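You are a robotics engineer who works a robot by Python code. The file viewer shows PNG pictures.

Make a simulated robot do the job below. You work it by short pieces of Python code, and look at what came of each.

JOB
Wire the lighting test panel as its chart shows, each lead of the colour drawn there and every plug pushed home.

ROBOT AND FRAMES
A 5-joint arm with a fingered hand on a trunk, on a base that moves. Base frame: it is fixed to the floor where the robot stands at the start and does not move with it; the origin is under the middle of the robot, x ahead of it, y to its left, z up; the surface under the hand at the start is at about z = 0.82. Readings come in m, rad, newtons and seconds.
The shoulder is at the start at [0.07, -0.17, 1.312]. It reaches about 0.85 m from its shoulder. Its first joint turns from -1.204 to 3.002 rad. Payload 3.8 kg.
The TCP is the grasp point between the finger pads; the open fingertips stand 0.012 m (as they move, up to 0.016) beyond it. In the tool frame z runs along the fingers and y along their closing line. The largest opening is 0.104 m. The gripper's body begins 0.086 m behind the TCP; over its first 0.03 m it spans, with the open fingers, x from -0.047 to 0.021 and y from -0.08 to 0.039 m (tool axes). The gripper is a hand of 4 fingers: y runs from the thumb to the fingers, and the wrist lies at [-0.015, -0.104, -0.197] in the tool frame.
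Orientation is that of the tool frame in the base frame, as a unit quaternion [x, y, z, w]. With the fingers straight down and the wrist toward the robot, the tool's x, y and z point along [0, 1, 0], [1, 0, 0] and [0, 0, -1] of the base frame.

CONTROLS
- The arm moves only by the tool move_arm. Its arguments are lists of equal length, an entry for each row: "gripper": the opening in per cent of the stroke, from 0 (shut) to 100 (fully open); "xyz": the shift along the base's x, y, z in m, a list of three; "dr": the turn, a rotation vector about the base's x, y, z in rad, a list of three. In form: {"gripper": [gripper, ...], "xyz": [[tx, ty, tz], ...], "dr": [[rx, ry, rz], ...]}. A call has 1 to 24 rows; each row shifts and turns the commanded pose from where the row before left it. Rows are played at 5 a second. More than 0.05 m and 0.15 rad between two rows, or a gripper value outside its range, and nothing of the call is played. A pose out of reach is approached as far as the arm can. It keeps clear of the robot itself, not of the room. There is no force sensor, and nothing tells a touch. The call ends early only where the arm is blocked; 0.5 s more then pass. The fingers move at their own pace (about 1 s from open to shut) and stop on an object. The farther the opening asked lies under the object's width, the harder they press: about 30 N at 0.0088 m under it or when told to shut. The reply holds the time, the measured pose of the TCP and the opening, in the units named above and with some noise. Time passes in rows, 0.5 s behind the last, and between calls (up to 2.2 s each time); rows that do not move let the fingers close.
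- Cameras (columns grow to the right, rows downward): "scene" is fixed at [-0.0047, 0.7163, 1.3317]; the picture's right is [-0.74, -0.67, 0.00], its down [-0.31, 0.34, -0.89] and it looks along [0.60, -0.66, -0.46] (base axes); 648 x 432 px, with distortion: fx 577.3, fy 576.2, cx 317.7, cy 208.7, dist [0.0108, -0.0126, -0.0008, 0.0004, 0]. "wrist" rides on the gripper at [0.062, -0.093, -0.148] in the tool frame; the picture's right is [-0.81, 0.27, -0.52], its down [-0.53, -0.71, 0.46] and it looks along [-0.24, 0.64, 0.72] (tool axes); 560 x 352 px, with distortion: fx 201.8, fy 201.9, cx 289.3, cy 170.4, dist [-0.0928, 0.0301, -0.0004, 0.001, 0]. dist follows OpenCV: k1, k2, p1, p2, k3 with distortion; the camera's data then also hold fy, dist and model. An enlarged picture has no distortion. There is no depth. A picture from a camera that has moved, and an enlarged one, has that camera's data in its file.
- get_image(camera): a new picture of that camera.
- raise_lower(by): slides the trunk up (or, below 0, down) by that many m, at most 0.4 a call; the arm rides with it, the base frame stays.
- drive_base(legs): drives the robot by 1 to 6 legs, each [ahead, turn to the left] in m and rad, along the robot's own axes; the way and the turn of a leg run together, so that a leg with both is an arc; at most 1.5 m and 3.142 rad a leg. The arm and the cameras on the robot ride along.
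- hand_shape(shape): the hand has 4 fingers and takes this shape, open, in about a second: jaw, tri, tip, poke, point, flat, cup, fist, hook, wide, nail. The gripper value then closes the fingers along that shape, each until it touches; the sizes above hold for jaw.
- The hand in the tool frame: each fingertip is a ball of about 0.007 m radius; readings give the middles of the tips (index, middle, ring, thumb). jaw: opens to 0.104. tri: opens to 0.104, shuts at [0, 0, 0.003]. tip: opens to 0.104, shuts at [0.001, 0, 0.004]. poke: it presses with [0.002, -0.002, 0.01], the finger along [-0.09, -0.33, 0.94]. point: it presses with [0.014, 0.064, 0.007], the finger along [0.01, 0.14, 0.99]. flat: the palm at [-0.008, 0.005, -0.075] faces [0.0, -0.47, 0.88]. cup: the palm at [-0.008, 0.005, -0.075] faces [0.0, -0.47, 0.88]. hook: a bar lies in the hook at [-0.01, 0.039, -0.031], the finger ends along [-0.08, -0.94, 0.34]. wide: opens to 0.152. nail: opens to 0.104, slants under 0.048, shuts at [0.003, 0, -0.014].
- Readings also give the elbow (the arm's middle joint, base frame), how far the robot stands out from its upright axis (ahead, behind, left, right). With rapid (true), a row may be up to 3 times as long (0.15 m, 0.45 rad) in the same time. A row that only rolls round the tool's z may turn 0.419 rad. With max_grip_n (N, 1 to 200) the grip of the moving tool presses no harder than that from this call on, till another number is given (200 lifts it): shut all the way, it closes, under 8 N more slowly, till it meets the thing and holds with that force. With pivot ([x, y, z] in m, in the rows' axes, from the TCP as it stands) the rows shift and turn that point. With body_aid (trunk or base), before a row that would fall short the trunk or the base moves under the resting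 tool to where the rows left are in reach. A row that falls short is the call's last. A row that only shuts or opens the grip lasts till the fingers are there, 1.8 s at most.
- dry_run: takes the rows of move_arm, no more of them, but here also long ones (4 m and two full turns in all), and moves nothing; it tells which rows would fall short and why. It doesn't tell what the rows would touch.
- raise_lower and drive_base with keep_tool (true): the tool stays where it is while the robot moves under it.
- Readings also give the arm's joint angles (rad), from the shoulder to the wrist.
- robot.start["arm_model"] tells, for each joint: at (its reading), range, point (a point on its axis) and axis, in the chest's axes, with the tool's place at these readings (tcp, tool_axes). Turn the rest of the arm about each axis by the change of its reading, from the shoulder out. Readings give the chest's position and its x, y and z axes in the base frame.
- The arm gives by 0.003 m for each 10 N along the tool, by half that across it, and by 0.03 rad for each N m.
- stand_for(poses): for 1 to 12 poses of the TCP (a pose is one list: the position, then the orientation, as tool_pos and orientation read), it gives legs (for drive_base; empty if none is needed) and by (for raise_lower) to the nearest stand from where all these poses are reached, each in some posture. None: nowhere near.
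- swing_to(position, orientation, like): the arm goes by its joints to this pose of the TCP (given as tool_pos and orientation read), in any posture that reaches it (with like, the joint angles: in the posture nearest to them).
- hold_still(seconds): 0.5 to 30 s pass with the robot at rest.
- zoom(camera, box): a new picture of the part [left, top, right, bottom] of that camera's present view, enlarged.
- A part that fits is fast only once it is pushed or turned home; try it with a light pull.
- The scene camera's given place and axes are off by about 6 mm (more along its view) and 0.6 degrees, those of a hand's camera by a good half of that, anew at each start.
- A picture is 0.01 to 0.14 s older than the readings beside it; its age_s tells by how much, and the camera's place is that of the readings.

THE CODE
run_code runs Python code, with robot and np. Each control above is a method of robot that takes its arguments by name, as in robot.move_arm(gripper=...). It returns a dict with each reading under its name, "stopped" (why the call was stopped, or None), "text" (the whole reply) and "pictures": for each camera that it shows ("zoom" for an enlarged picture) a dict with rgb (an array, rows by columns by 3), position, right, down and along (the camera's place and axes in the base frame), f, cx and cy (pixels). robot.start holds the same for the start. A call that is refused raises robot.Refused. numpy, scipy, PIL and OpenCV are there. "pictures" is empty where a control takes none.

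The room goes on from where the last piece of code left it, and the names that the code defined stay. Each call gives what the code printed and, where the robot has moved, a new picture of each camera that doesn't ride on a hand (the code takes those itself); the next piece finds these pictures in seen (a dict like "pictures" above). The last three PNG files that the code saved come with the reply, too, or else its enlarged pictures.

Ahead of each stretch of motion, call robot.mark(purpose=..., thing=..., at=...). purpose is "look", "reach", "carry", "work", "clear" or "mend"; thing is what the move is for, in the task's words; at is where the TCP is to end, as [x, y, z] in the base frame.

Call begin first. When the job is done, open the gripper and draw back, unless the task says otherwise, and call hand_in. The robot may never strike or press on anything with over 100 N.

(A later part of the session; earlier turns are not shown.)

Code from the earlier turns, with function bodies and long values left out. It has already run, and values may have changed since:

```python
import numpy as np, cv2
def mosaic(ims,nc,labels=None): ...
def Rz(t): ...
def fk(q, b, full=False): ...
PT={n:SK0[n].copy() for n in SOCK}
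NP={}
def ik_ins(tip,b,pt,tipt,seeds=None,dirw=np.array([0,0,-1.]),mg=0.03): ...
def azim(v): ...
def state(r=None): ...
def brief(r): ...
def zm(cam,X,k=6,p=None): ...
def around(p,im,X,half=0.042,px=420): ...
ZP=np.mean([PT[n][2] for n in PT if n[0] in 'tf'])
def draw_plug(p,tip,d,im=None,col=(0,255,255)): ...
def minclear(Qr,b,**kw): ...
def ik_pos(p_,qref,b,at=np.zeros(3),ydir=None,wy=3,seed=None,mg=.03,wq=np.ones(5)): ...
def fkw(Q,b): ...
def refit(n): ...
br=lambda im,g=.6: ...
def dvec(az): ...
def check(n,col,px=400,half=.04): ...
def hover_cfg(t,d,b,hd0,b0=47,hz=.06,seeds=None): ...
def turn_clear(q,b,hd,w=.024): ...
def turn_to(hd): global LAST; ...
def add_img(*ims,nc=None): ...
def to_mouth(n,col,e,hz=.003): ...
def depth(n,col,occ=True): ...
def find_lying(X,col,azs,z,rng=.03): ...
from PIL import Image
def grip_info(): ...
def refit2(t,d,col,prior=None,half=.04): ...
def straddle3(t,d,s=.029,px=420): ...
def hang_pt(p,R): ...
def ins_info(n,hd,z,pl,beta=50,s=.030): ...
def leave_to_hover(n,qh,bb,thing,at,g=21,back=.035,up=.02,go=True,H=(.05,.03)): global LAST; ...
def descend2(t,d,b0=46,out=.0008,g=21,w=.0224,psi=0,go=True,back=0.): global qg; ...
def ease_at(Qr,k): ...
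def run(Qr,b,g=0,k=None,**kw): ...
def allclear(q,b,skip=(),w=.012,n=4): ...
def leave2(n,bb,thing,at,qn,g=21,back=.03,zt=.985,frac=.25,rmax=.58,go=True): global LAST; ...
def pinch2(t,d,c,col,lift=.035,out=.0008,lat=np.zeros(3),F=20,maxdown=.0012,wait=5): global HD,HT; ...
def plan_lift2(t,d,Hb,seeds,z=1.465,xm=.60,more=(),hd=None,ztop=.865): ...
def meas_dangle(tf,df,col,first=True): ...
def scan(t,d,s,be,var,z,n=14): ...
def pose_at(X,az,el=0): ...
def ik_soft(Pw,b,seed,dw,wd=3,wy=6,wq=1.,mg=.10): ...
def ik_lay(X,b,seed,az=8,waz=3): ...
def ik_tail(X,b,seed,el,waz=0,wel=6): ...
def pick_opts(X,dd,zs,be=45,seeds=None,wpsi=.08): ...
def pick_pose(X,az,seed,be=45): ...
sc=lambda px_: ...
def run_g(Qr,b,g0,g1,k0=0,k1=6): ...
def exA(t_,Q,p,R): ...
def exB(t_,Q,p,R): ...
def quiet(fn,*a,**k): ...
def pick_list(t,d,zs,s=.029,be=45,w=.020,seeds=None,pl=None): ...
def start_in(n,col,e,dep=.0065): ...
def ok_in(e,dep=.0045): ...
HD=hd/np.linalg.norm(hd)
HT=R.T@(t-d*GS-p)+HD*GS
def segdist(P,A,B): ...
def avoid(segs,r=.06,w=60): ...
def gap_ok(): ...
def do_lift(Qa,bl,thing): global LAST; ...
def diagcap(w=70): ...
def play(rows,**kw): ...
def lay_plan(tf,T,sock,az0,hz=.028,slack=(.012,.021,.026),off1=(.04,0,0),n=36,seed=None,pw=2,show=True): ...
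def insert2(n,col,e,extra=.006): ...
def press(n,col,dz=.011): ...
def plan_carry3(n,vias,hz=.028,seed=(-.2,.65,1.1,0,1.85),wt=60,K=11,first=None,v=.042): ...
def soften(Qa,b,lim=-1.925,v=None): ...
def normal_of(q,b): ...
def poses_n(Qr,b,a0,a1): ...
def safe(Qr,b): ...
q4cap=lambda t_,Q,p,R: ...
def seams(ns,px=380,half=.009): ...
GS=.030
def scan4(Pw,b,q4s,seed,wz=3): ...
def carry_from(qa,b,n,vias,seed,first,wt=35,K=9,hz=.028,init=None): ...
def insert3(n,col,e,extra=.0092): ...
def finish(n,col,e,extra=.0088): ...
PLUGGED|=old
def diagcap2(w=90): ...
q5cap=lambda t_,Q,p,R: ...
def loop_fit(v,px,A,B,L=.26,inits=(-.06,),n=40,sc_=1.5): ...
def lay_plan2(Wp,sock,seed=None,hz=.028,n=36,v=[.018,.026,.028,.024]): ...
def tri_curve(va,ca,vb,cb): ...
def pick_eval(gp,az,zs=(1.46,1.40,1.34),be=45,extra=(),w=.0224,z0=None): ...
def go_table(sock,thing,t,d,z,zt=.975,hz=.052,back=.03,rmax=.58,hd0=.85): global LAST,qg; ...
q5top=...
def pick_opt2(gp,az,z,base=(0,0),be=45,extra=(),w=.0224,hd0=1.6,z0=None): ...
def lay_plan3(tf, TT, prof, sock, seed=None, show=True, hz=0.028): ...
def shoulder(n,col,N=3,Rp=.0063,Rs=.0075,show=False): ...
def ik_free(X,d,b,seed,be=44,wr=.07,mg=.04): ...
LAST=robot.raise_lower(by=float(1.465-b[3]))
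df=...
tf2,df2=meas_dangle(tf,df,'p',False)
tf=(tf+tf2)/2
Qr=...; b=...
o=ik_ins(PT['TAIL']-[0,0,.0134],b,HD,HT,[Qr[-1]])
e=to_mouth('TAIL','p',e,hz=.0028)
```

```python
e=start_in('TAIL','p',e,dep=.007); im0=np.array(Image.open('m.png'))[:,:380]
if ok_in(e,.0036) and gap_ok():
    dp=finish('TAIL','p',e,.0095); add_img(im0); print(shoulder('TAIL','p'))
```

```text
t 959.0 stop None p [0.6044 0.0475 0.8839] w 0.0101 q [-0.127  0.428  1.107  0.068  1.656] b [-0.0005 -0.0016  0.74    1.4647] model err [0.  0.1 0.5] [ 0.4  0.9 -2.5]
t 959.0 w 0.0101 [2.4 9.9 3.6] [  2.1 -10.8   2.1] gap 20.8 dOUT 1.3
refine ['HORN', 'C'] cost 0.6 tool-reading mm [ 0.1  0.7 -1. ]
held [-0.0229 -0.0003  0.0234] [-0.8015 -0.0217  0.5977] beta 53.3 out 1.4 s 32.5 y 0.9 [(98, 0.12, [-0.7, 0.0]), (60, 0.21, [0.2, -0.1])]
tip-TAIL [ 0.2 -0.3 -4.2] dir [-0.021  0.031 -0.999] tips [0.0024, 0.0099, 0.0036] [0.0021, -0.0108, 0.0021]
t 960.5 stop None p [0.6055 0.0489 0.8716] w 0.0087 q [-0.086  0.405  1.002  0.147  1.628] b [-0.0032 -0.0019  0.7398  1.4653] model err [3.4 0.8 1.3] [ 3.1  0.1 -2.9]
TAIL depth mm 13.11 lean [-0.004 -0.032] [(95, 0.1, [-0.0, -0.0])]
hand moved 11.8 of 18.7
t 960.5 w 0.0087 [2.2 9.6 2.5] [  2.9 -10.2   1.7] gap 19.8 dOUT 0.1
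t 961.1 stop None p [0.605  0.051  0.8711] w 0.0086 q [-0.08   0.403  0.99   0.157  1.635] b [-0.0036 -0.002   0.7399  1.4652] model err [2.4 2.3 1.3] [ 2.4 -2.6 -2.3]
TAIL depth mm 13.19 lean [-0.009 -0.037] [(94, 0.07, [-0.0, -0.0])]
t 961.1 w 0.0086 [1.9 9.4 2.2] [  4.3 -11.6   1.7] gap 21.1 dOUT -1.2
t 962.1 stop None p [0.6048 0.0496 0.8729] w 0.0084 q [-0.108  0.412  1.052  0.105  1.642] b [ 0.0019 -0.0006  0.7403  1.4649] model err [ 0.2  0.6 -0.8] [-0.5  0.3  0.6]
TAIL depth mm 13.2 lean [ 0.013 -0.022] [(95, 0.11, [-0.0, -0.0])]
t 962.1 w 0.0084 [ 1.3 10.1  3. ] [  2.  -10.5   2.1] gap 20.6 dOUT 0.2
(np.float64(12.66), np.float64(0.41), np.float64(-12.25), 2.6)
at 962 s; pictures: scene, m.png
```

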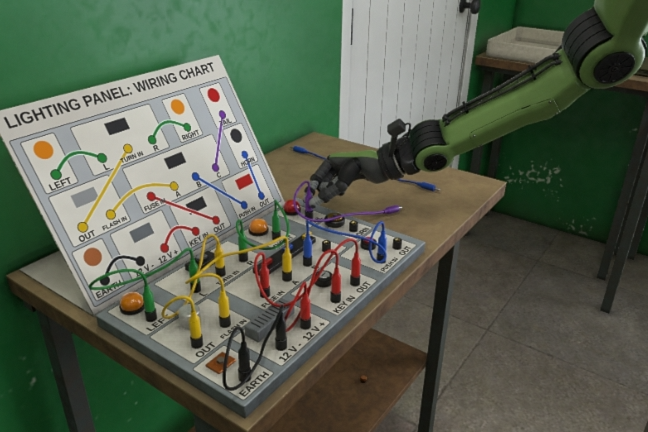

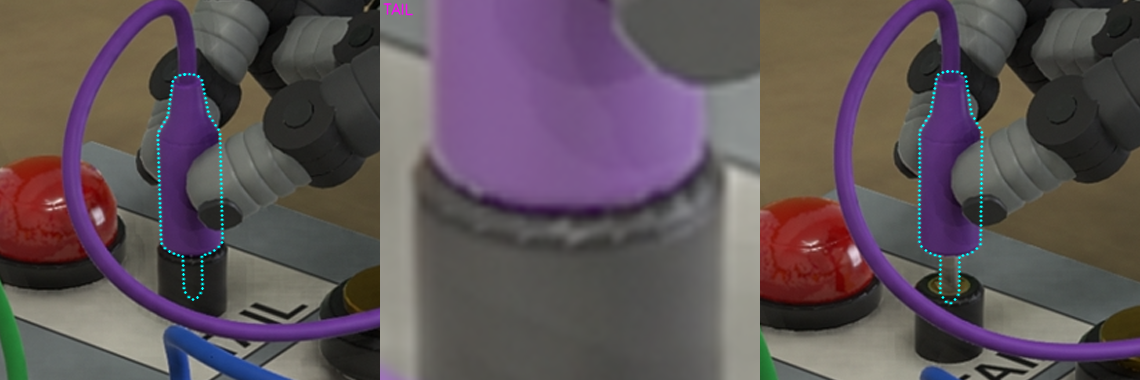

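```python
PLUGGED.add('TAIL'); q0,b=state()
(t,d),im=find_lying(np.array([.535,-.10,ZP]),'p',range(235,275,5),z=ZP); Image.fromarray(im).save('m.png'); print('grip',t-d*GS)
out=pick_list(t,d,[1.465,1.44],s=.030,be=44,w=.0224,seeds={'pos':[np.r_[-.35,.55,1.2,-1.7,1.5,1.37,0,np.radians(44)]]})
for c_,x,bb in out:
    p,R=fk(x[:5],bb); print('cam',(p+R@np.array([.062,-.093,-.148])).round(3),[c[:2] for c in allclear(x[:5],bb,['table'],.0224,4)],[ins_info('C',x[5],bb[3],PLUGGED,be_) for be_ in (45,50)])
```

```text
found 9.0 [ 0.5262 -0.1167  0.8238] az -95.5 el -9.2 [(122, 0.16, [-0.0, 0.0])]
grip [ 0.529  -0.0872  0.8286]
pos 1.465: 0.0 [-0.71  0.63  1.3  -1.26  1.63  1.51] psi -0 be 44 [(0.0027, 'table'), (0.0065, 'PIN'), (0.0441, 'panel')]
pos 1.440: 0.0 [-0.71  0.68  1.44 -1.36  1.58  1.42] psi -0 be 44 [(0.0027, 'table'), (0.0065, 'PIN'), (0.0441, 'panel')]
cam [0.45  0.061 0.915] [(0.0065, 'PIN'), (0.0441, 'panel'), (0.0447, 'button'), (0.0502, 'horn')] ['134:12TAIL', '131:4TAIL']
cam [0.45  0.061 0.915] [(0.0065, 'PIN'), (0.0441, 'panel'), (0.0447, 'button'), (0.0502, 'horn')] ['135:13TAIL', '132:5TAIL']
at 962 s; pictures: m.png
```

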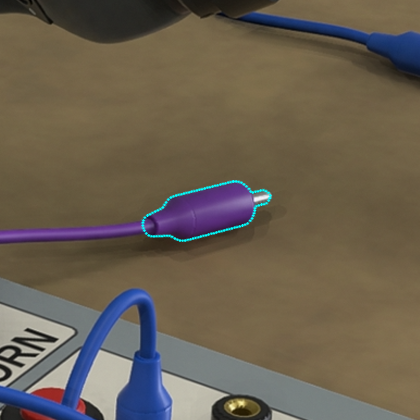

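```python
dh=Rz(np.radians(-6))@d; th=t-d*GS+dh*GS
c_,x,bb=pick_list(th,dh,[b[3]],s=.030,be=44,w=.0224,seeds={'pos':[np.r_[-.6,.6,1.3,-1.3,1.6,1.45,0,np.radians(44)]]})[0]
qg=x[:5]; pg,Rg=fk(qg,bb); print('cam',pg+Rg@np.array([.062,-.093,-.148]),[ins_info('C',x[5],bb[3],PLUGGED,be_) for be_ in (45,50)])
qh=ik_pos(pg+[0,0,.06],qg,bb,ydir=Rg[:,1],wy=3,mg=.08); print(qh,fk(qh,b)[0],turn_clear(qh,b,bb[2])); HDG=x[5]
ok=leave_to_hover('TAIL',qh,b,'second plug of the purple lead',t-d*GS,back=.035,up=.025); print(ok); brief(LAST)
(t,d),im=find_lying(t-d*.026,'p',range(255,280,5),z=ZP); print(shoulder('TAIL','p'),depth('TAIL','p',False)[1])
v=zm('scene',np.array([.53,.02,.85]),3.5); Image.fromarray(mosaic([im,seams(['TAIL'],420)],2)).save('m.png'); add_img(np.array(Image.fromarray(br(v['rgb'],.8)).resize((630,420),Image.LANCZOS)))
```

```text
pos 1.465: 0.0 [-0.58  0.63  1.28 -1.34  1.56  1.4 ] psi 0 be 44 [(0.0027, 'table'), (0.0152, 'PIN'), (0.0426, 'panel')]
cam [0.4661 0.0689 0.9145] ['128:12TAIL', '126:6TAIL']
[-0.597   0.6806  1.4304 -1.6515  1.435 ] [ 0.3659 -0.392   0.8931] (0.034, 'PIN', [0.066, -0.103, -0.16])
[[ 0.603  0.034  0.895 -0.17   0.466  1.118  0.163  1.652]
 [ 0.578 -0.025  0.944 -0.448  0.719  1.516 -0.088  1.624]
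 [ 0.541 -0.1    0.934 -0.638  0.873  1.748 -0.52   1.568]
 [ 0.496 -0.188  0.925 -0.742  0.903  1.866 -0.969  1.509]
 [ 0.446 -0.279  0.925 -0.763  0.853  1.857 -1.365  1.457]
 [ 0.394 -0.361  0.918 -0.696  0.758  1.658 -1.623  1.43 ]
 [ 0.366 -0.392  0.893 -0.597  0.681  1.43  -1.652  1.435]]
21 every row is in reach (0, 18, (0.0377, 'TAIL', [0.001, 0.018, 0.004])) (0.0835, 'table', [0.003, 0.026, -0.011])
t 963.6 stop None p [0.6015 0.0494 0.8736] w 0.0227 q [-0.108  0.41   1.052  0.103  1.642] b [ 0.0016 -0.0006  0.74    1.4651] model err [-2.   0.   0.4] [ 1.5 -0.7  1.2]
t 968.1 stop None p [ 0.368  -0.3929  0.8938] w 0.0232 q [-0.59   0.682  1.422 -1.651  1.428] b [ 0.0015 -0.0007  0.74    1.4651] model err [ 0.3 -0.1  0.4] [0.4 0.4 0.4]
True
t 968.1 stop None p [ 0.368  -0.3929  0.8938] w 0.0232 q [-0.59   0.682  1.422 -1.651  1.428] b [ 0.0015 -0.0007  0.74    1.4651] model err [ 0.3 -0.1  0.4] [0.4 0.4 0.4]
found 9.0 [ 0.5262 -0.1166  0.8238] az -95.4 el -9.2 [(122, 0.17, [-0.0, 0.0])]
TAIL depth mm 13.25 lean [ 0.022 -0.016] [(125, 0.11, [-0.0, -0.0])]
(np.float64(16.74), np.float64(0.33), np.float64(-16.41), 3.0) 0.013249084021979995
at 968 s; pictures: scene, m.png
```

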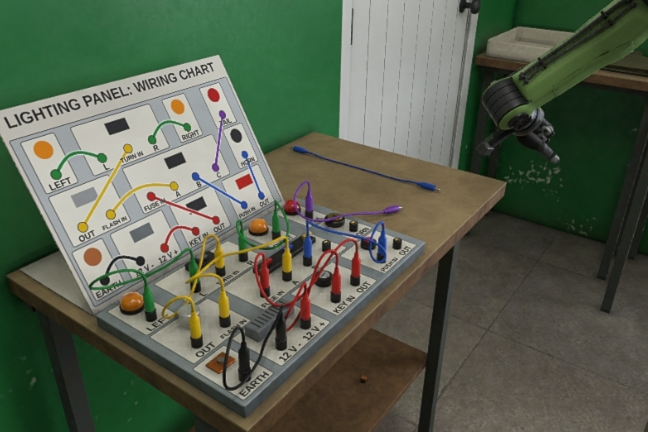

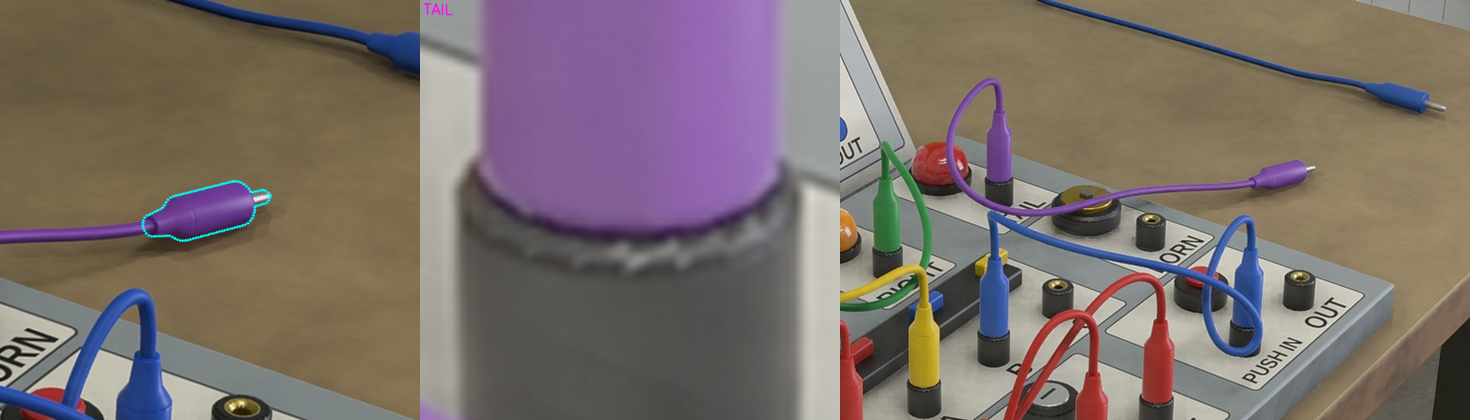

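```python
robot.mark(purpose='reach',thing='second plug of the purple lead',at=[float(x) for x in (t-d*GS)])
turn_to(1.395)
t,d=refit2(t,d,'p'); print(t,d,azim(d),np.degrees(np.arcsin(d[2])),t-d*GS)
q0,b=state(); u=np.array([0,0,1.])-d*d[2]; u/=np.linalg.norm(u); o=ik_free(t-d*GS+u*.0014,d,b,qg,wr=.12); print(o.x[:5].round(3),np.degrees(o.x[5:]).round(1),[c[:2] for c in allclear(o.x[:5],b,[],.022,3)])
```

```text
t 970.4 stop None p [ 0.5309 -0.0903  0.8931] w 0.0232 q [-0.592  0.684  1.424 -1.651  1.428] b [ 0.0018 -0.0011  1.3928  1.4651] model err [-0.6  0.  -1. ] [ 0.9  1.1 -1.2]
refine ['HORN'] cost 0.5 tool-reading mm [-0.8  0.   1. ]
moved mm [ 0.3 -1.  -0.5] grip pt [ 0.6 -1.  -0.6] [-0.1044 -0.9823 -0.1553] [(122, 0.15, [-0.0, 0.0]), (120, 0.07, [0.2, 0.4])]
[ 0.5265 -0.1176  0.8234] [-0.1044 -0.9823 -0.1553] -96.06453211944138 -8.935653236746068 [ 0.5296 -0.0881  0.828 ]
[-0.584  0.631  1.284 -1.322  1.537] [44.7 -0.9 -4.6] [(0.0017, 'table'), (0.0161, 'PIN'), (0.0441, 'panel')]
at 970 s; pictures: scene, m.png
```

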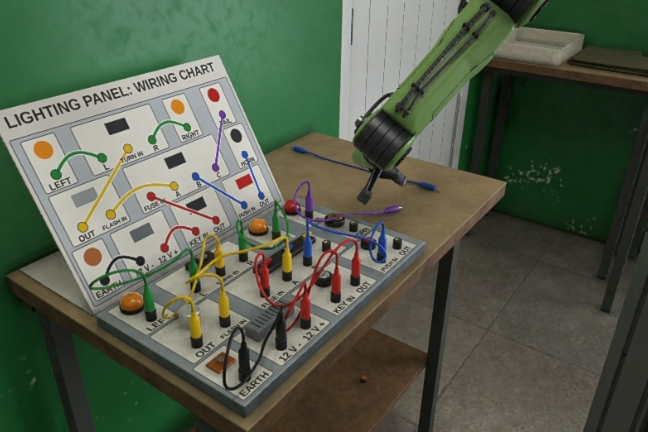

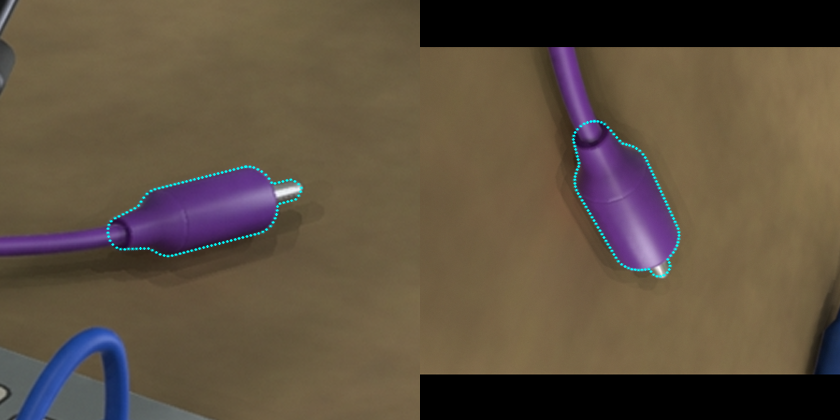

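```python
dh=Rz(np.radians(-5.3))@d; X=t-d*GS; qg=o.x[:5]
c=descend2(X+dh*GS,dh,44,out=.002,g=21,psi=0)
if c is not None: c=straddle3(t,d,GS)
```

```text
grasp 0.03 [-0.585  0.632  1.284 -1.324  1.56 ] [45.4 -0.1]
every row is in reach [(0.0215, 'PIN'), (0.0189, 'PIN'), (0.018, 'PIN'), (0.0178, 'PIN')]
t 971.8 stop None p [ 0.5299 -0.0872  0.8341] w 0.0232 q [-0.586  0.634  1.286 -1.328  1.562] b [ 0.0018 -0.0005  1.3921  1.4651] model err [-2.  -0.4  0.3] [-0.4 -0.2 -0.3]
refine ['HORN'] cost 0.2 tool-reading mm [ 0.6  0.2 -0.3]
plug - GC: along -0.5 y -0.4 out 2.9 dir in tool [-0.71   0.002  0.705] w 0.0232 [[0.0002, 0.018, 0.0043], [0.0005, -0.018, 0.0022]]
refine ['HORN'] cost 0.1 tool-reading mm [ 0.6  0.2 -0.3]
plug - GC: along -0.6 y -0.3 out 2.9 dir in tool [-0.706  0.093  0.702] w 0.0232 [[0.0002, 0.018, 0.0043], [0.0005, -0.018, 0.0022]]
at 972 s; pictures: scene, m.png
```

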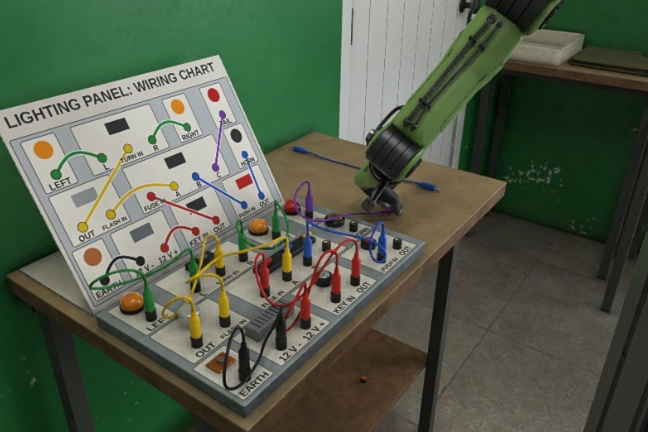

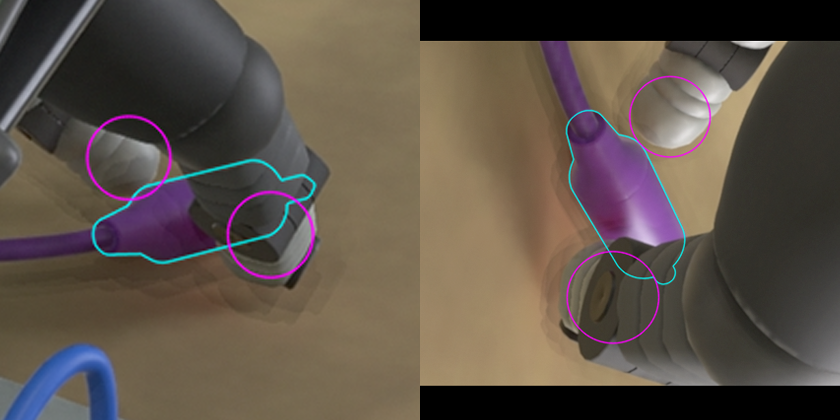

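```python
V=pinch2(t,d,c,'p',lift=.035,out=.0018,lat=np.array([.002,.004,0]),F=20,wait=6)
q0,b=state()
Qr=carry_from(q0,b,'C',[(.3,(.525,-.02,.955)),(.62,(.52,.075,.965))],(-.7,.85,1.2,.5,1.7),'TAIL',wt=30,K=9)
```

```text
t 974.1 stop None p [ 0.5291 -0.0863  0.8326] w 0.0078 q [-0.583  0.632  1.283 -1.326  1.559] b [ 0.0017 -0.0006  1.3921  1.4651] model err [-2.1 -0.1 -0.3] [-1.1 -0.2 -1.5]
t 974.1 w 0.0078 [ 0.6 10.1  4.3] [ -0.1 -10.7   2.1] gap 20.9 dOUT 2.1
t 975.5 stop None p [ 0.5328 -0.0825  0.8671] w 0.0083 q [-0.621  0.674  1.41  -1.48   1.531] b [ 0.0017 -0.0006  1.3921  1.4651] model err [-0.7 -0.5 -0.2] [0.7 1.  2. ]
t 975.5 w 0.0083 [ 0.6 10.1  4.3] [ -0.2 -12.6   1.9] gap 22.8 dOUT 2.3
refine ['HORN'] cost 0.1 tool-reading mm [-0.1 -0.3 -0.4]
held [-0.0211 -0.0009  0.0237] [-0.7379 -0.0063  0.6749] beta 47.6 out 0.8 s 29.6 y 0.5 [(50, 0.15, [-0.1, 0.2]), (63, 0.11, [0.1, -0.0])]
   out_GC 0.5
end 0.0 [-0.71  0.83  0.98  0.79  1.79] az 135 home 0.0 [(0.0078, 'TAIL', [-0.03, 0.025, -0.085]), (0.0166, 'fuses', [0.001, 0.012, 0.004])]
20 (0, 20, (0.0325, 'PIN', [0.066, -0.103, -0.16]))
[-0.62  0.67  1.41 -1.48  1.53] tip [ 0.527 -0.113  0.863] dist 0.137 dir [-0.18 -0.98 -0.04] (0.0325, 'PIN')
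[-0.72  0.73  1.56 -1.45  1.52] tip [ 0.533 -0.1    0.882] dist 0.123 dir [-0.05 -1.   -0.07] (0.0545, 'PIN')
[-0.9   0.88  1.8  -1.38  1.51] tip [ 0.538 -0.069  0.918] dist 0.109 dir [ 0.21 -0.97 -0.12] (0.0791, 'horn')
[-1.03  1.04  1.94 -1.24  1.51] tip [ 0.54  -0.028  0.937] dist 0.107 dir [ 0.44 -0.88 -0.2 ] (0.0806, 'horn')
[-1.08  1.17  1.93 -0.96  1.54] tip [0.542 0.027 0.93 ] dist 0.108 dir [ 0.58 -0.74 -0.35] (0.0729, 'TAIL')
[-1.08  1.22  1.81 -0.58  1.58] tip [0.54  0.067 0.909] dist 0.115 dir [ 0.58 -0.6  -0.55] (0.061, 'fuses')
[-1.03  1.16  1.63 -0.2   1.64] tip [0.534 0.086 0.89 ] dist 0.117 dir [ 0.45 -0.5  -0.74] (0.0483, 'fuses')
[-0.94  1.05  1.41  0.18  1.69] tip [0.526 0.097 0.881] dist 0.117 dir [ 0.28 -0.35 -0.89] (0.0412, 'B')
[-0.82  0.93  1.18  0.53  1.74] tip [0.519 0.107 0.88 ] dist 0.117 dir [ 0.11 -0.16 -0.98] (0.0374, 'B')
[-0.72  0.84  1.01  0.76  1.78] tip [0.512 0.114 0.882] dist 0.118 dir [ 0.01 -0.02 -1.  ] (0.036, 'B')
at 975 s; pictures: scene, m.png
```

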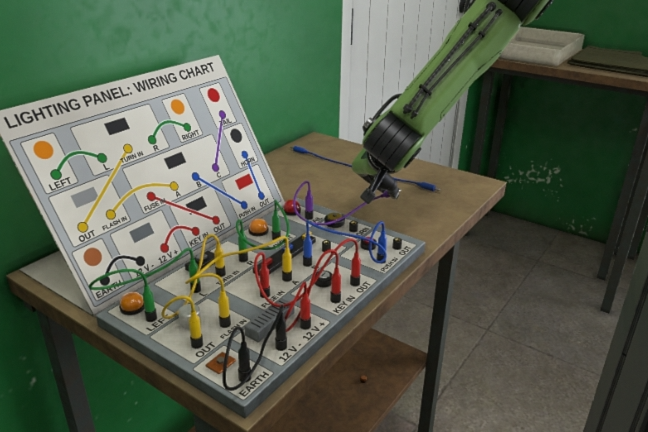

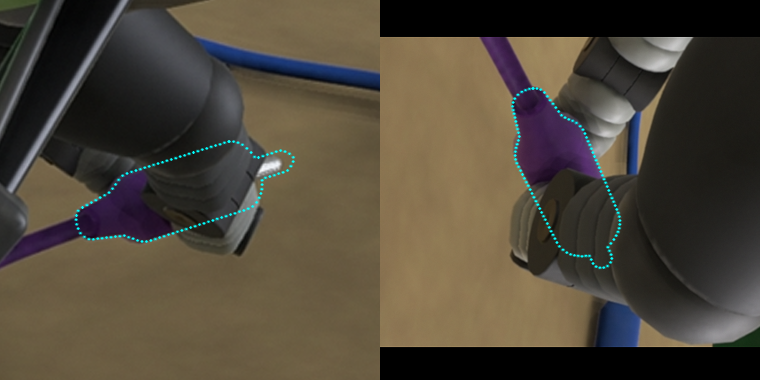

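```python
be=np.degrees(np.arctan2(-HD[0],HD[2]))
for hd in (1.39,1.33,1.28,1.23):
    b1=b.copy(); b1[2]=hd; p,R=fk(q0,b1); print(hd,'dist',np.linalg.norm(p+R@(HT-HD*.055)-PT['TAIL']-[0,0,.045]).round(3),[ins_info('C',hd,z,PLUGGED,be_) for z in (1.465,1.485) for be_ in (48,52)])
```

```text
1.39 dist 0.138 ['126:8TAIL', '124:5TAIL', '122:11TAIL', '120:9TAIL']
1.33 dist 0.168 ['122:11TAIL', '121:9TAIL', '119:14TAIL', '117:13TAIL']
1.28 dist 0.193 ['119:14TAIL', '117:13TAIL', '115:17fuses', '114:17fuses']
1.23 dist 0.219 ['115:17fuses', '114:17fuses', '112:16fuses', '111:16fuses']
at 975 s; pictures: none, as the robot has not moved
```

```python
robot.mark(purpose='carry',thing='second plug of the purple lead to socket C',at=[float(x) for x in PT['C']+[0,0,.058]])
LAST=robot.raise_lower(by=float(1.483-b[3])); turn_to(1.32)
q0,b=state()
Qr=carry_from(q0,b,'C',[(.3,(.52,-.04,.955)),(.62,(.51,.07,.965))],(-.7,.85,1.2,.5,1.7),'TAIL',wt=30,K=9)
if gap_ok() and minclear(Qr,b)[2][0]>.02 and run(Qr,b,0):
    grip_info(); e=check('C','p')
    v=zm('scene',np.array([.54,.09,.88]),3.5); add_img(np.array(Image.fromarray(br(v['rgb'],.8)).resize((600,400),Image.LANCZOS)))
    q0,b=state(); o2=ik_ins(PT['C']-[0,0,.0134],b,HD,HT,[q0]); print(o2.cost,allclear(o2.x,b,['C'],.012,3))
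```

```text
t 977.3 stop None p [ 0.5254 -0.1241  0.8838] w 0.0083 q [-0.627  0.677  1.421 -1.487  1.534] b [ 0.0017 -0.0024  1.3175  1.4814] model err [-0.2 -0.9 -1.9] [2.1 1.8 0.8]
end 0.0 [-0.65  0.77  1.06  0.63  1.78] az 126 home 0.0 [(0.0138, 'TAIL', [-0.03, 0.025, -0.085]), (0.0159, 'fuses', [0.001, 0.012, 0.004])]
19 (18, 19, (0.0373, 'B', [0.001, 0.014, 0.004]))
[-0.63  0.68  1.42 -1.49  1.53] tip [ 0.517 -0.153  0.881] dist 0.173 dir [-0.25 -0.97 -0.04] (0.0555, 'table')
[-0.72  0.73  1.55 -1.42  1.54] tip [ 0.524 -0.139  0.891] dist 0.159 dir [-0.13 -0.99 -0.1 ] (0.067, 'table')
[-0.88  0.85  1.75 -1.28  1.55] tip [ 0.531 -0.106  0.913] dist 0.137 dir [ 0.11 -0.97 -0.2 ] (0.0913, 'table')
[-1.02  1.01  1.88 -1.1   1.57] tip [ 0.532 -0.064  0.929] dist 0.124 dir [ 0.33 -0.89 -0.3 ] (0.0908, 'horn')
[-1.09  1.15  1.89 -0.84  1.6 ] tip [ 0.53 -0.01  0.93] dist 0.117 dir [ 0.47 -0.76 -0.45] (0.0793, 'HORN')
[-1.07  1.22  1.8  -0.47  1.65] tip [0.525 0.045 0.921] dist 0.123 dir [ 0.47 -0.6  -0.65] (0.0808, 'button')
[-0.98  1.13  1.61 -0.1   1.69] tip [0.522 0.078 0.909] dist 0.125 dir [ 0.33 -0.45 -0.83] (0.065, 'B')
[-0.85  0.97  1.39  0.22  1.73] tip [0.518 0.095 0.896] dist 0.122 dir [ 0.17 -0.27 -0.95] (0.0515, 'B')
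[-0.71  0.83  1.16  0.52  1.77] tip [0.514 0.11  0.886] dist 0.118 dir [ 0.04 -0.08 -1.  ] (0.0414, 'B')
[-0.65  0.77  1.06  0.63  1.78] tip [0.512 0.115 0.883] dist 0.118 dir [ 0. -0. -1.] (0.0376, 'B')
in reach 19
t 982.2 stop None p [0.515  0.1156 0.9139] w 0.0084 q [-0.651  0.78   1.063  0.621  1.785] b [-0.0003 -0.0013  1.3176  1.4806] model err [ 1.5  0.6 -0.7] [1.  1.4 0.5]
t 982.2 w 0.0084 [ 0.6 10.1  4.3] [  0.6 -10.7   1.5] gap 21.0 dOUT 2.1
refine [] cost 0.5 tool-reading mm [-1.  -0.2  1. ]
held [-0.0213  0.0008  0.0232] [-0.7481  0.0154  0.6634] beta 48.4 out 0.6 s 29.8 y 0.6 [(88, 0.11, [-0.3, 0.1]), (61, 0.18, [-0.0, -0.1])]
tip-C [ 1.9  3.2 28.6] dir [ 0.029 -0.004 -1.   ] tips [0.0006, 0.0101, 0.0043] [0.0006, -0.0107, 0.0015]
5.604100352902876e-26 [(0.0142, 'TAIL', [-0.03, 0.025, -0.085]), (0.0164, 'fuses', [0.001, 0.012, 0.004]), (0.0231, 'panel', [0.0, -0.013, 0.003])]
at 982 s; pictures: scene, m.png
```

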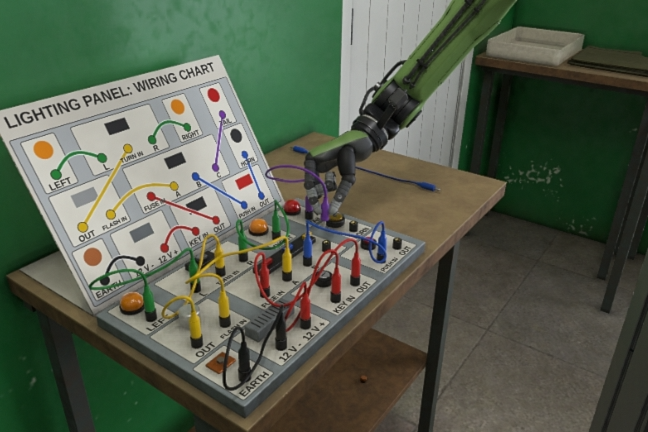

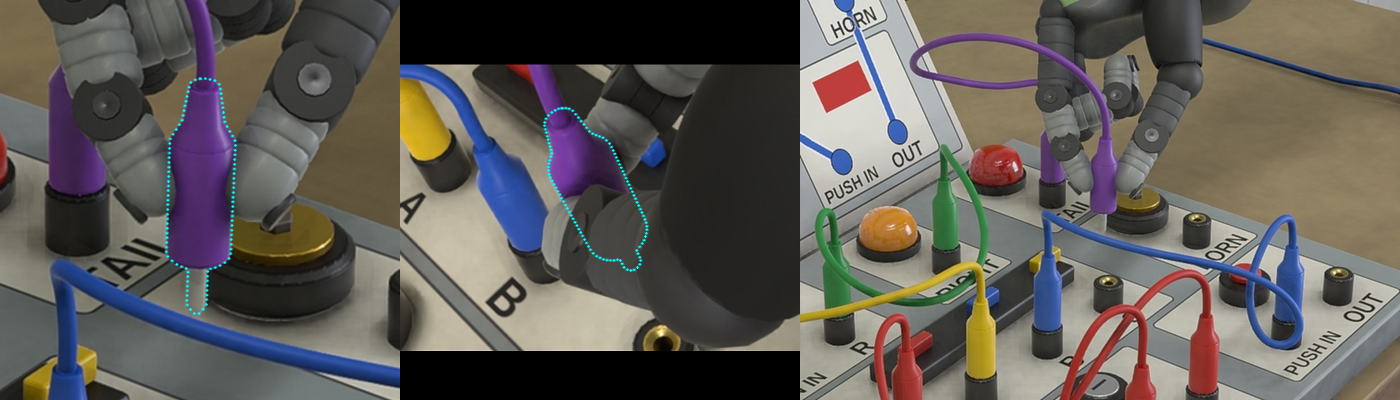

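```python
e,dp=insert3('C','p',e,extra=.009); print(e,dp,shoulder('C','p'))
```

```text
t 983.5 stop None p [0.5112 0.1132 0.888 ] w 0.0083 q [-0.583  0.7    0.965  0.627  1.782] b [-0.0004 -0.0012  1.3176  1.4806] model err [ 0.2  1.4 -1.1] [-1.6 -1.8  0. ]
refine [] cost 0.3 tool-reading mm [ 0.7 -0.3  0.1]
held [-0.0211  0.0007  0.0221] [-0.7565  0.0195  0.6537] beta 49.2 out 0.3 s 29.0 y 0.4 [(84, 0.13, [-0.2, -0.3]), (63, 0.27, [-0.1, 0.1])]
tip-C [-0.4  0.2  3.1] dir [ 0.014 -0.007 -1.   ] tips [0.0006, 0.0101, 0.0043] [0.0006, -0.0107, 0.0015]
t 984.6 stop None p [0.5129 0.1119 0.8796] w 0.0083 q [-0.548  0.672  0.911  0.637  1.785] b [-0.0007 -0.0013  1.3176  1.4806] model err [0.6 0.8 0.3] [-2.2 -2.   0.9]
t 984.6 w 0.0083 [ 2.2 10.2  4.4] [  0.6 -10.7   1.5] gap 21.2 dOUT 3.2
refine [] cost 0.3 tool-reading mm [-0.3 -0.2 -0.1]
held [-0.0213  0.0009  0.0221] [-0.7719  0.0186  0.6355] beta 50.5 out 0.4 s 29.7 y 0.6 [(87, 0.09, [-0.4, -0.0]), (62, 0.14, [-0.0, -0.0])]
tip-C [ 0.3 -0.6 -5.9] dir [ 0.015 -0.025 -1.   ] tips [0.0022, 0.0102, 0.0044] [0.0006, -0.0107, 0.0015]
t 986.1 stop None p [0.5132 0.1131 0.8694] w 0.0093 q [-0.494  0.637  0.827  0.667  1.775] b [-0.0018 -0.0018  1.3174  1.4811] model err [-0.3  1.5  1.3] [-1.  -2.2  0.9]
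C depth mm 13.24 lean [ 0.005 -0.036] [(73, 0.08, [0.0, -0.0])]
hand moved 10.2 of 16.5
t 986.1 w 0.0093 [0.4 8.6 3.3] [  3.9 -11.8   2.5] gap 20.7 dOUT -1.8
t 987.3 stop None p [0.5138 0.1127 0.8727] w 0.0089 q [-0.522  0.651  0.871  0.648  1.772] b [ 0.0011 -0.0006  1.3178  1.4813] model err [-0.1  0.9  0.1] [ 1.  -0.1 -0.5]
C depth mm 13.21 lean [ 0.013 -0.02 ] [(79, 0.13, [0.0, -0.0])]
t 987.3 w 0.0089 [0.4 8.6 3.3] [  2.1 -11.2   1.1] gap 20.0 dOUT 0.5
[ 0.0003 -0.0006 -0.0059] 0.013213422609983927 (np.float64(17.31), np.float64(0.33), np.float64(-16.98), 1.5)
at 987 s; pictures: scene, m.png
```

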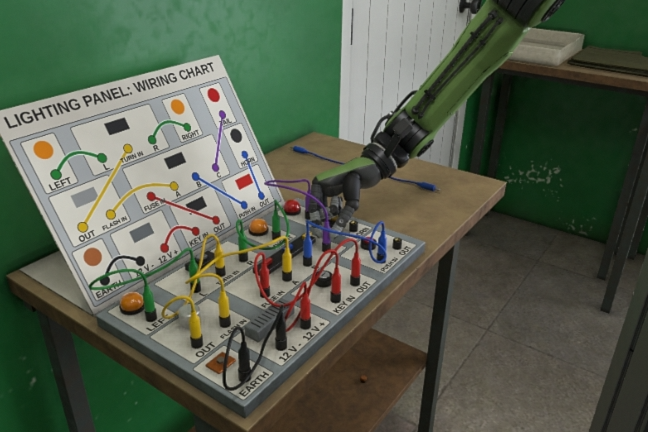

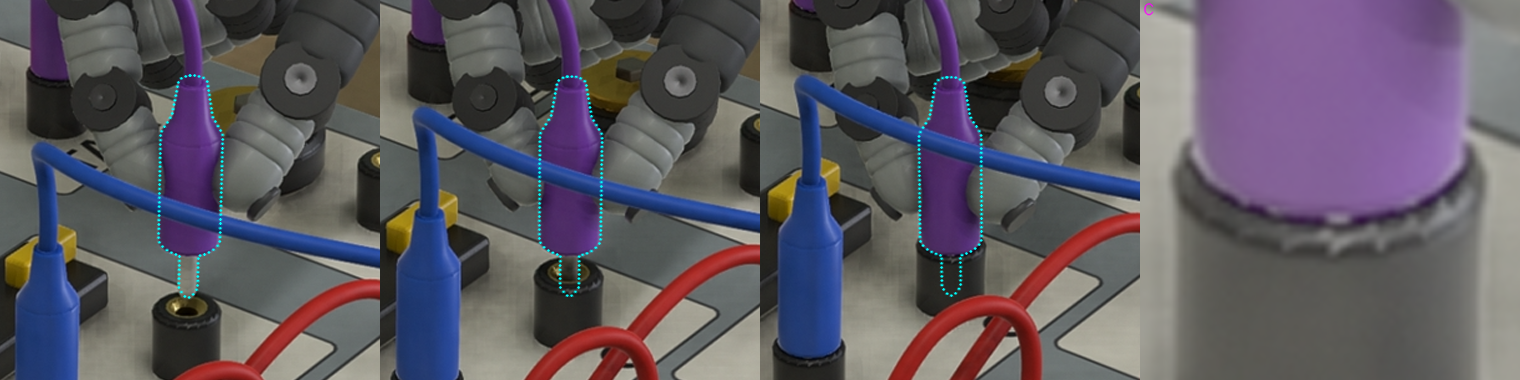

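```python
PLUGGED.add('C'); q0,b=state()
print('HORN',[(hd,ins_info('HORN',hd,1.465,PLUGGED,52)) for hd in (.7,.8,.9,1.1,1.3)])
print('POUT (HORN in)',[(hd,ins_info('POUT',hd,1.465,PLUGGED|{'HORN'},50)) for hd in (.8,1.,1.15,1.3,1.45,1.6)])
def pick_eval2(gp,az,el,z,extra,be=45,w=.0224):
    old=set(PLUGGED); PLUGGED.update(extra); dd=dvec(az)*np.cos(np.radians(el))+[0,0,np.sin(np.radians(el))]; tt=np.r_[gp,ZP+.002]+dd*.03
    try:
        o=quiet(pick_list,tt,dd,[z],s=.03,be=be,w=w,seeds={'pos':[np.r_[-.6,.6,1.3,-1.4,1.6,1.5,0,np.radians(be)]]})[0]; p,R=fk(o[1][:5],o[2])
        return '%d/%d: c%.1f hd%.2f q1 %.2f cam %s %s'%(az,el,o[0],o[1][5],o[1][0],(p+R@np.array([.062,-.093,-.148])).round(2),' '.join('%s %.0f'%(c[1],c[0]*1000) for c in allclear(o[1][:5],o[2],['table'],w,2)))
    finally: PLUGGED.clear(); PLUGGED.update(old)
for gp in ((.445,-.09),(.47,-.10),(.50,-.10),(.50,-.13)):
    print(gp)
    for az in (240,250,260,270,280): print('   ',pick_eval2(gp,az,-5,1.44,['HORN']))
```

```text
HORN [(0.7, '78:13horn'), (0.8, '85:12horn'), (0.9, '92:12horn'), (1.1, '107:13horn'), (1.3, '119:14horn')]
POUT (HORN in) [(0.8, '90:20button'), (1.0, '106:18button'), (1.15, '118:18button'), (1.3, '128:18button'), (1.45, '137:18button'), (1.6, '141:15HORN')]
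(0.445, -0.09)
    240/-5: c0.0 hd1.25 q1 -0.47 cam [0.44 0.08 0.91] PIN -1 panel 32
    250/-5: c0.0 hd1.38 q1 -0.63 cam [0.41 0.08 0.91] PIN 7 panel 33
    260/-5: c0.0 hd1.55 q1 -0.82 cam [0.38 0.07 0.91] PIN 33 panel 35
    270/-5: c0.0 hd1.90 q1 -1.04 cam [0.35 0.06 0.91] panel 38 POUT 50
    280/-5: c1.6 hd2.30 q1 -1.10 cam [0.33 0.04 0.89] panel 26 POUT 37
(0.47, -0.1)
    240/-5: c0.0 hd1.22 q1 -0.42 cam [0.46 0.07 0.91] PIN 10 button 35
    250/-5: c0.0 hd1.33 q1 -0.58 cam [0.43 0.07 0.91] PIN -5 panel 42
    260/-5: c0.0 hd1.49 q1 -0.78 cam [0.4  0.06 0.91] PIN 12 panel 44
    270/-5: c0.0 hd1.80 q1 -1.02 cam [0.38 0.05 0.91] PIN 41 panel 46
    280/-5: c1.3 hd2.30 q1 -1.10 cam [0.35 0.03 0.89] panel 35 POUT 48
(0.5, -0.1)
    240/-5: c0.0 hd1.20 q1 -0.35 cam [0.49 0.07 0.91] C 15 HORN 27
    250/-5: c0.0 hd1.29 q1 -0.51 cam [0.46 0.07 0.91] PIN 8 button 34
    260/-5: c0.0 hd1.42 q1 -0.70 cam [0.43 0.06 0.91] PIN -4 button 42
    270/-5: c0.0 hd1.67 q1 -0.94 cam [0.41 0.05 0.91] PIN 17 POUT 45
    280/-5: c0.5 hd2.30 q1 -1.10 cam [0.38 0.03 0.89] panel 41 PIN 43
(0.5, -0.13)
    240/-5: c0.0 hd1.16 q1 -0.38 cam [0.49 0.04 0.91] HORN 15 button 33
    250/-5: c0.0 hd1.26 q1 -0.55 cam [0.46 0.04 0.91] PIN 19 button 33
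    260/-5: c0.0 hd1.41 q1 -0.75 cam [0.43 0.03 0.91] PIN 17 POUT 35
    270/-5: c0.0 hd1.74 q1 -1.02 cam [0.41 0.02 0.91] PIN 39 POUT 41
    280/-5: c2.0 hd1.89 q1 -1.10 cam [0.39 0.   0.91] POUT 56 panel 57
at 987 s; pictures: none, as the robot has not moved
```

```python
v=refit('b1'); t,d=NP['b1']; Image.fromarray(around(v,draw_plug(v,t,d,br(v['rgb'],.8)),t-d*.026,.07,500)).save('m.png')
for z in (1.385,1.37,1.36,1.35):
    bz=b.copy(); bz[3]=z; print(z); qg,qh,bb=hover_cfg(t,d,bz,.75,b0=44,hz=.055,seeds=[np.array([.4,.55,.5,-1.85,1.5,.8,.77,0])])
bh=bb.copy(); bh[3]=b[3]; print(leave2('C',bh,'',t,qh,zt=.99,back=.04,rmax=.6,go=False))
```

```text
b1 [ 0.5095 -0.2266  0.8261] 185.5 [(121, 0.11, [-0.0, 0.0])]
1.385
grasp 0.4 [ 0.54   0.675  0.133 -1.587  1.425  0.845] [47.4 -0.1] (0.1035, 'chart', [0.066, -0.103, -0.16])
hover [ 0.549  0.725  0.226 -1.825  1.283] [ 0.2  9.3 -1.6]
1.37
grasp 0.0 [ 0.544  0.695  0.137 -1.641  1.383  0.857] [44.6 -0. ] (0.1006, 'chart', [0.066, -0.103, -0.16])
hover [ 0.543  0.745  0.241 -1.878  1.243] [ 0.2  9.1 -1.7]
1.36
grasp 0.0 [ 0.481  0.666  0.36  -1.792  1.378  0.802] [44. -0.] (0.1001, 'chart', [0.066, -0.103, -0.16])
hover [ 0.553  0.725  0.336 -1.957  1.224] [ 2.4  8.8 -3.1]
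1.35
grasp 0.0 [ 0.447  0.657  0.49  -1.879  1.374  0.772] [44. -0.] (0.1001, 'chart', [0.066, -0.103, -0.16])
hover [ 0.626  0.727  0.275 -1.957  1.191] [ 5.8  9.7 -5.5]
[[ 0.519  0.101  0.884 -0.555  0.687  0.879  0.688  1.78 ]
 [ 0.535  0.079  0.95  -0.719  0.887  0.976  0.841  1.786]
 [ 0.528  0.085  0.99  -0.822  1.032  1.081  0.903  1.764]]
9 (0, 6, (0.0192, 'C', [0.001, 0.018, 0.004])) (0.0897, 'C', [0.001, 0.018, 0.004]) 0.0
in reach 9
True
at 987 s; pictures: scene, m.png
```

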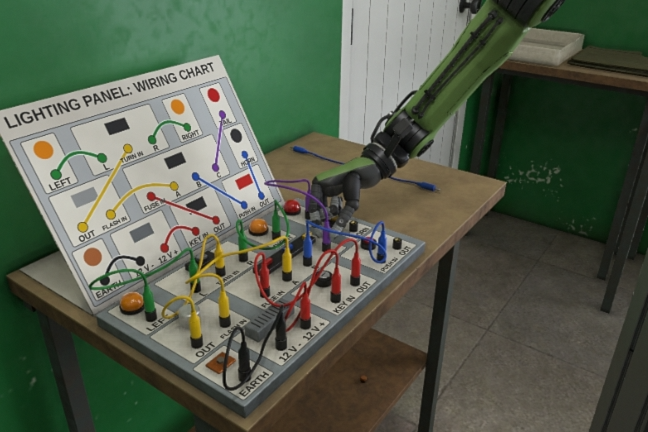

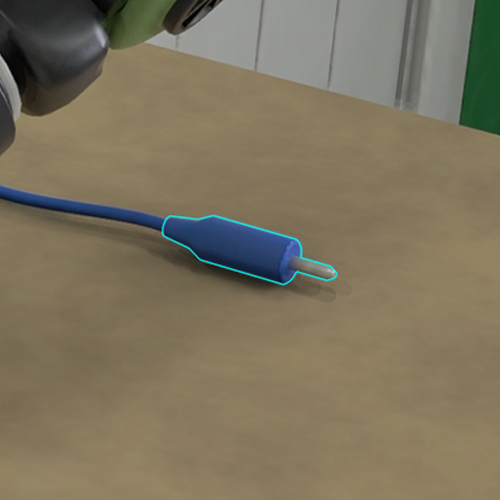

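```python
if go_table('C','second blue lead',t,d,1.366,zt=.99,back=.04,rmax=.6,hd0=.8):
    t,d=refit2(t,d,'b',prior=lambda t_,d_:np.array([((t_-d_*.014)[2]-ZP)/.0005,d_[2]/.015,(azim(d_)%360-185.5)/1.])); print(t,d)
add_img(seams(['C'],420)); depth('C','p',False); depth('TAIL','p',False)
```

```text
grasp 0.0 [ 0.523  0.686  0.209 -1.696  1.377  0.84 ] [44. -0.] (0.1001, 'chart', [0.066, -0.103, -0.16])
hover [ 0.523  0.734  0.307 -1.916  1.248] [ 0.1  8.2 -1.5]
grasp [ 0.516  0.683  0.227 -1.707  1.376  0.766  0.   ]
[[ 0.509 -0.169  0.989 -0.826  1.035  1.082  0.902  1.778]
 [ 0.584 -0.159  0.98  -0.851  1.205  1.278  0.401  1.682]
 [ 0.632 -0.173  0.953 -0.694  1.081  1.464 -0.368  1.536]
 [ 0.648 -0.195  0.95  -0.386  0.885  1.461 -1.06   1.407]
 [ 0.641 -0.212  0.969 -0.015  0.777  1.207 -1.576  1.313]
 [ 0.598 -0.221  0.99   0.331  0.74   0.728 -1.865  1.26 ]
 [ 0.542 -0.224  0.997  0.516  0.73   0.325 -1.925  1.248]]
25 (20, 25, (0.1149, 'chart', [0.066, -0.103, -0.16]))
in reach 25
t 998.8 stop None p [ 0.5415 -0.2256  0.9965] w 0.0221 q [ 0.513  0.73   0.328 -1.922  1.248] b [ 0.0017 -0.0005  0.8355  1.48  ] model err [-0.8 -0.9  0.7] [-0.2 -0.8 -0.1]
t 1000.7 stop None p [ 0.541  -0.2249  0.883 ] w 0.0221 q [ 0.513  0.73   0.326 -1.92   1.25 ] b [ 0.0003 -0.0013  0.8355  1.3677] model err [ 0.3  1.  -0.1] [1.  1.4 0.9]
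refine [] cost 0.1 tool-reading mm [-0.4 -0.1  0.6]
moved mm [-0.2  0.3  0.3] grip pt [-0.2  0.2  0.1] [-0.9957 -0.0924  0.0069] [(120, 0.13, [-0.0, 0.0]), (71, 0.2, [1.0, -0.0])]
[ 0.5093 -0.2263  0.8264] [-0.9957 -0.0924  0.0069]
C depth mm 13.28 lean [ 0.018 -0.016] [(112, 0.13, [-0.0, -0.0])]
TAIL depth mm 13.26 lean [ 0.019 -0.017] [(112, 0.11, [-0.0, -0.0])]
at 1001 s; pictures: scene, m.png
```

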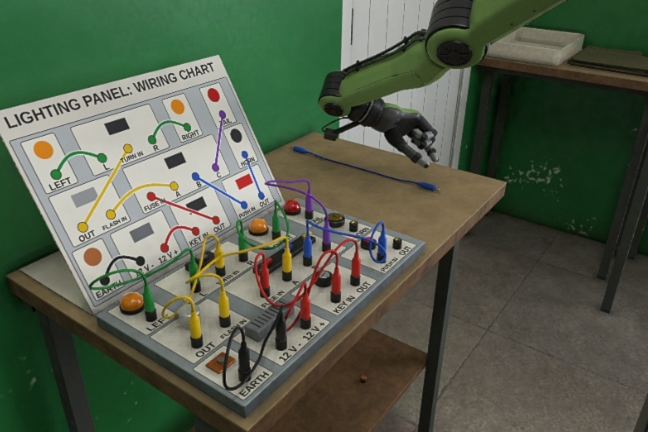

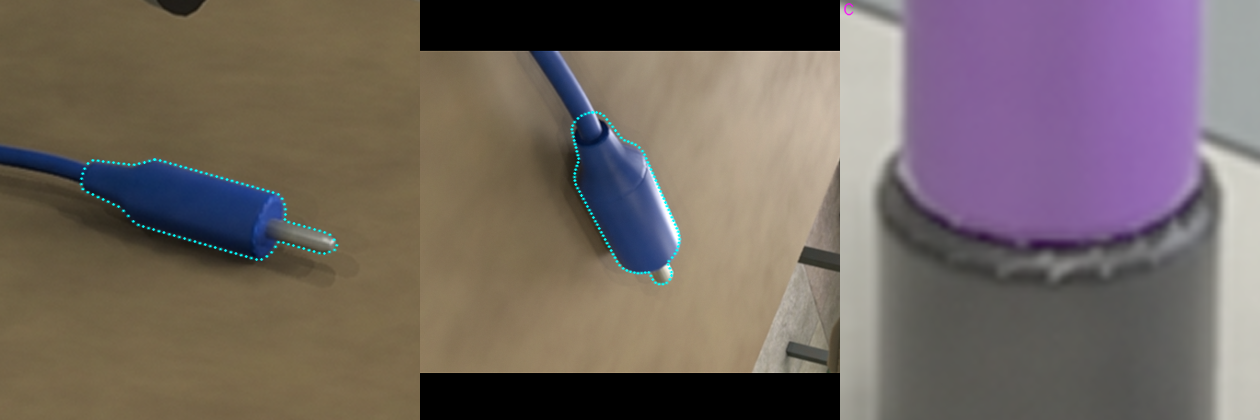

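```python
t[2]=ZP; d=dvec(azim(d)); c=descend2(t+[.0007,.0005,0],d,44,out=.0012,g=21,psi=0)
if c is not None: c=straddle3(t,d,GS)
```

```text
grasp 0.01 [ 0.525  0.681  0.213 -1.687  1.391] [44.9 -0. ]
every row is in reach [(0.1018, 'chart'), (0.101, 'chart'), (0.1006, 'chart'), (0.1005, 'chart')]
t 1002.3 stop None p [ 0.5425 -0.2237  0.8313] w 0.0226 q [ 0.527  0.686  0.216 -1.7    1.389] b [-0.0004 -0.0007  0.8353  1.3654] model err [-0.1  0.2  0.3] [ 0.7 -2.1  0.3]
refine [] cost 0.3 tool-reading mm [ 0.2  0.3 -1. ]
plug - GC: along 0.1 y -0.3 out 1.6 dir in tool [-0.704  0.007  0.711] w 0.0226 [[-0.0001, 0.0188, 0.0044], [-0.001, -0.0193, 0.0029]]
refine [] cost 0.2 tool-reading mm [ 0.2  0.3 -1. ]
plug - GC: along 0.9 y 0.1 out 1.6 dir in tool [-0.704  0.007  0.711] w 0.0226 [[-0.0001, 0.0188, 0.0044], [-0.001, -0.0193, 0.0029]]
at 1002 s; pictures: scene, m.png
```

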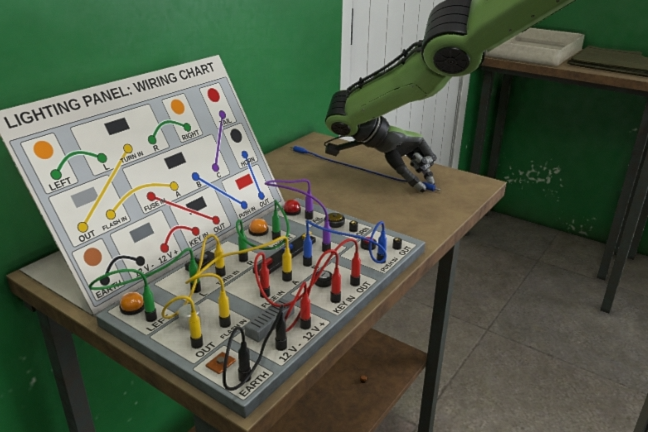

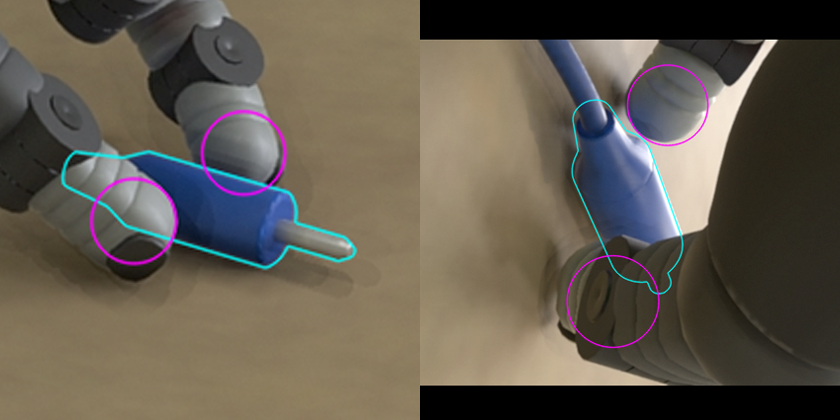

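```python
V=pinch2(t,d,c,'b',lift=.03,out=.0008,lat=np.array([.004,0,0]),F=20,wait=6)
print('HORN',[(hd,ins_info('HORN',hd,1.465,PLUGGED,53)) for hd in (.45,.5,.55,.6)])
Hb=np.array([.46,-.185,.865])
Qa,Qb,bl=quiet(plan_lift2,t,d,Hb,[[-.9,1.7,1.4,1.,1.9]],z=1.465,xm=.60,hd=None,more=[q4cap,q5cap,q5top]); Qa2=soften(Qa,bl); pp,Rr,_=fkw(Qa2,bl); print(np.c_[pp,hang_pt(pp,Rr),Qa2].round(2)[::3],len(Qa2))
```

```text
t 1004.1 stop None p [ 0.5431 -0.2267  0.8312] w 0.005 q [ 0.52   0.688  0.225 -1.705  1.393] b [-0.0007 -0.0011  0.8353  1.3654] model err [ 0.7 -0.2 -0.5] [ 1.3 -0.2  1.8]
t 1004.1 w 0.0050 [ 0.7 12.   5.9] [-0.1 -8.4  2. ] gap 20.8 dOUT 3.4
t 1005.9 stop None p [ 0.5469 -0.2226  0.8577] w 0.0064 q [ 0.579  0.717  0.185 -1.768  1.381] b [ 0.0006 -0.0006  0.8354  1.3686] model err [-0.7 -0.  -1.7] [-1.1  0.8 -1.5]
t 1005.9 w 0.0064 [ 0.9 11.1  4.8] [ -0.8 -11.    2.6] gap 22.3 dOUT 2.8
refine [] cost 0.2 tool-reading mm [-0.3 -0.7  0.3]
held [-0.0198  0.0016  0.0261] [-0.6849  0.0463  0.7272] beta 43.3 out 0.9 s 30.0 y 0.2 [(59, 0.09, [-0.4, 0.1]), (33, 0.2, [0.0, 0.1])]
   out_GC 1.0
HORN [(0.45, '66:13horn'), (0.5, '68:13horn'), (0.55, '70:13horn'), (0.6, '73:13horn')]
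[[ 0.55 -0.22  0.96  0.6  -0.22  0.63  0.58  0.72  0.18 -1.77  1.38]
 [ 0.56 -0.23  0.97  0.61 -0.22  0.64  0.4   0.73  0.53 -1.88  1.16]
 [ 0.58 -0.25  1.    0.62 -0.22  0.67  0.14  0.79  1.   -1.92  0.91]
 [ 0.59 -0.26  1.05  0.61 -0.21  0.71 -0.15  0.91  1.47 -1.92  0.81]
 [ 0.58 -0.26  1.11  0.59 -0.21  0.77 -0.5   1.13  1.89 -1.92  0.86]
 [ 0.61 -0.25  1.17  0.61 -0.21  0.82 -0.73  1.4   2.01 -1.92  1.06]
 [ 0.65 -0.25  1.2   0.66 -0.21  0.86 -0.74  1.5   1.96 -1.92  1.18]] 19
at 1006 s; pictures: scene, m.png
```

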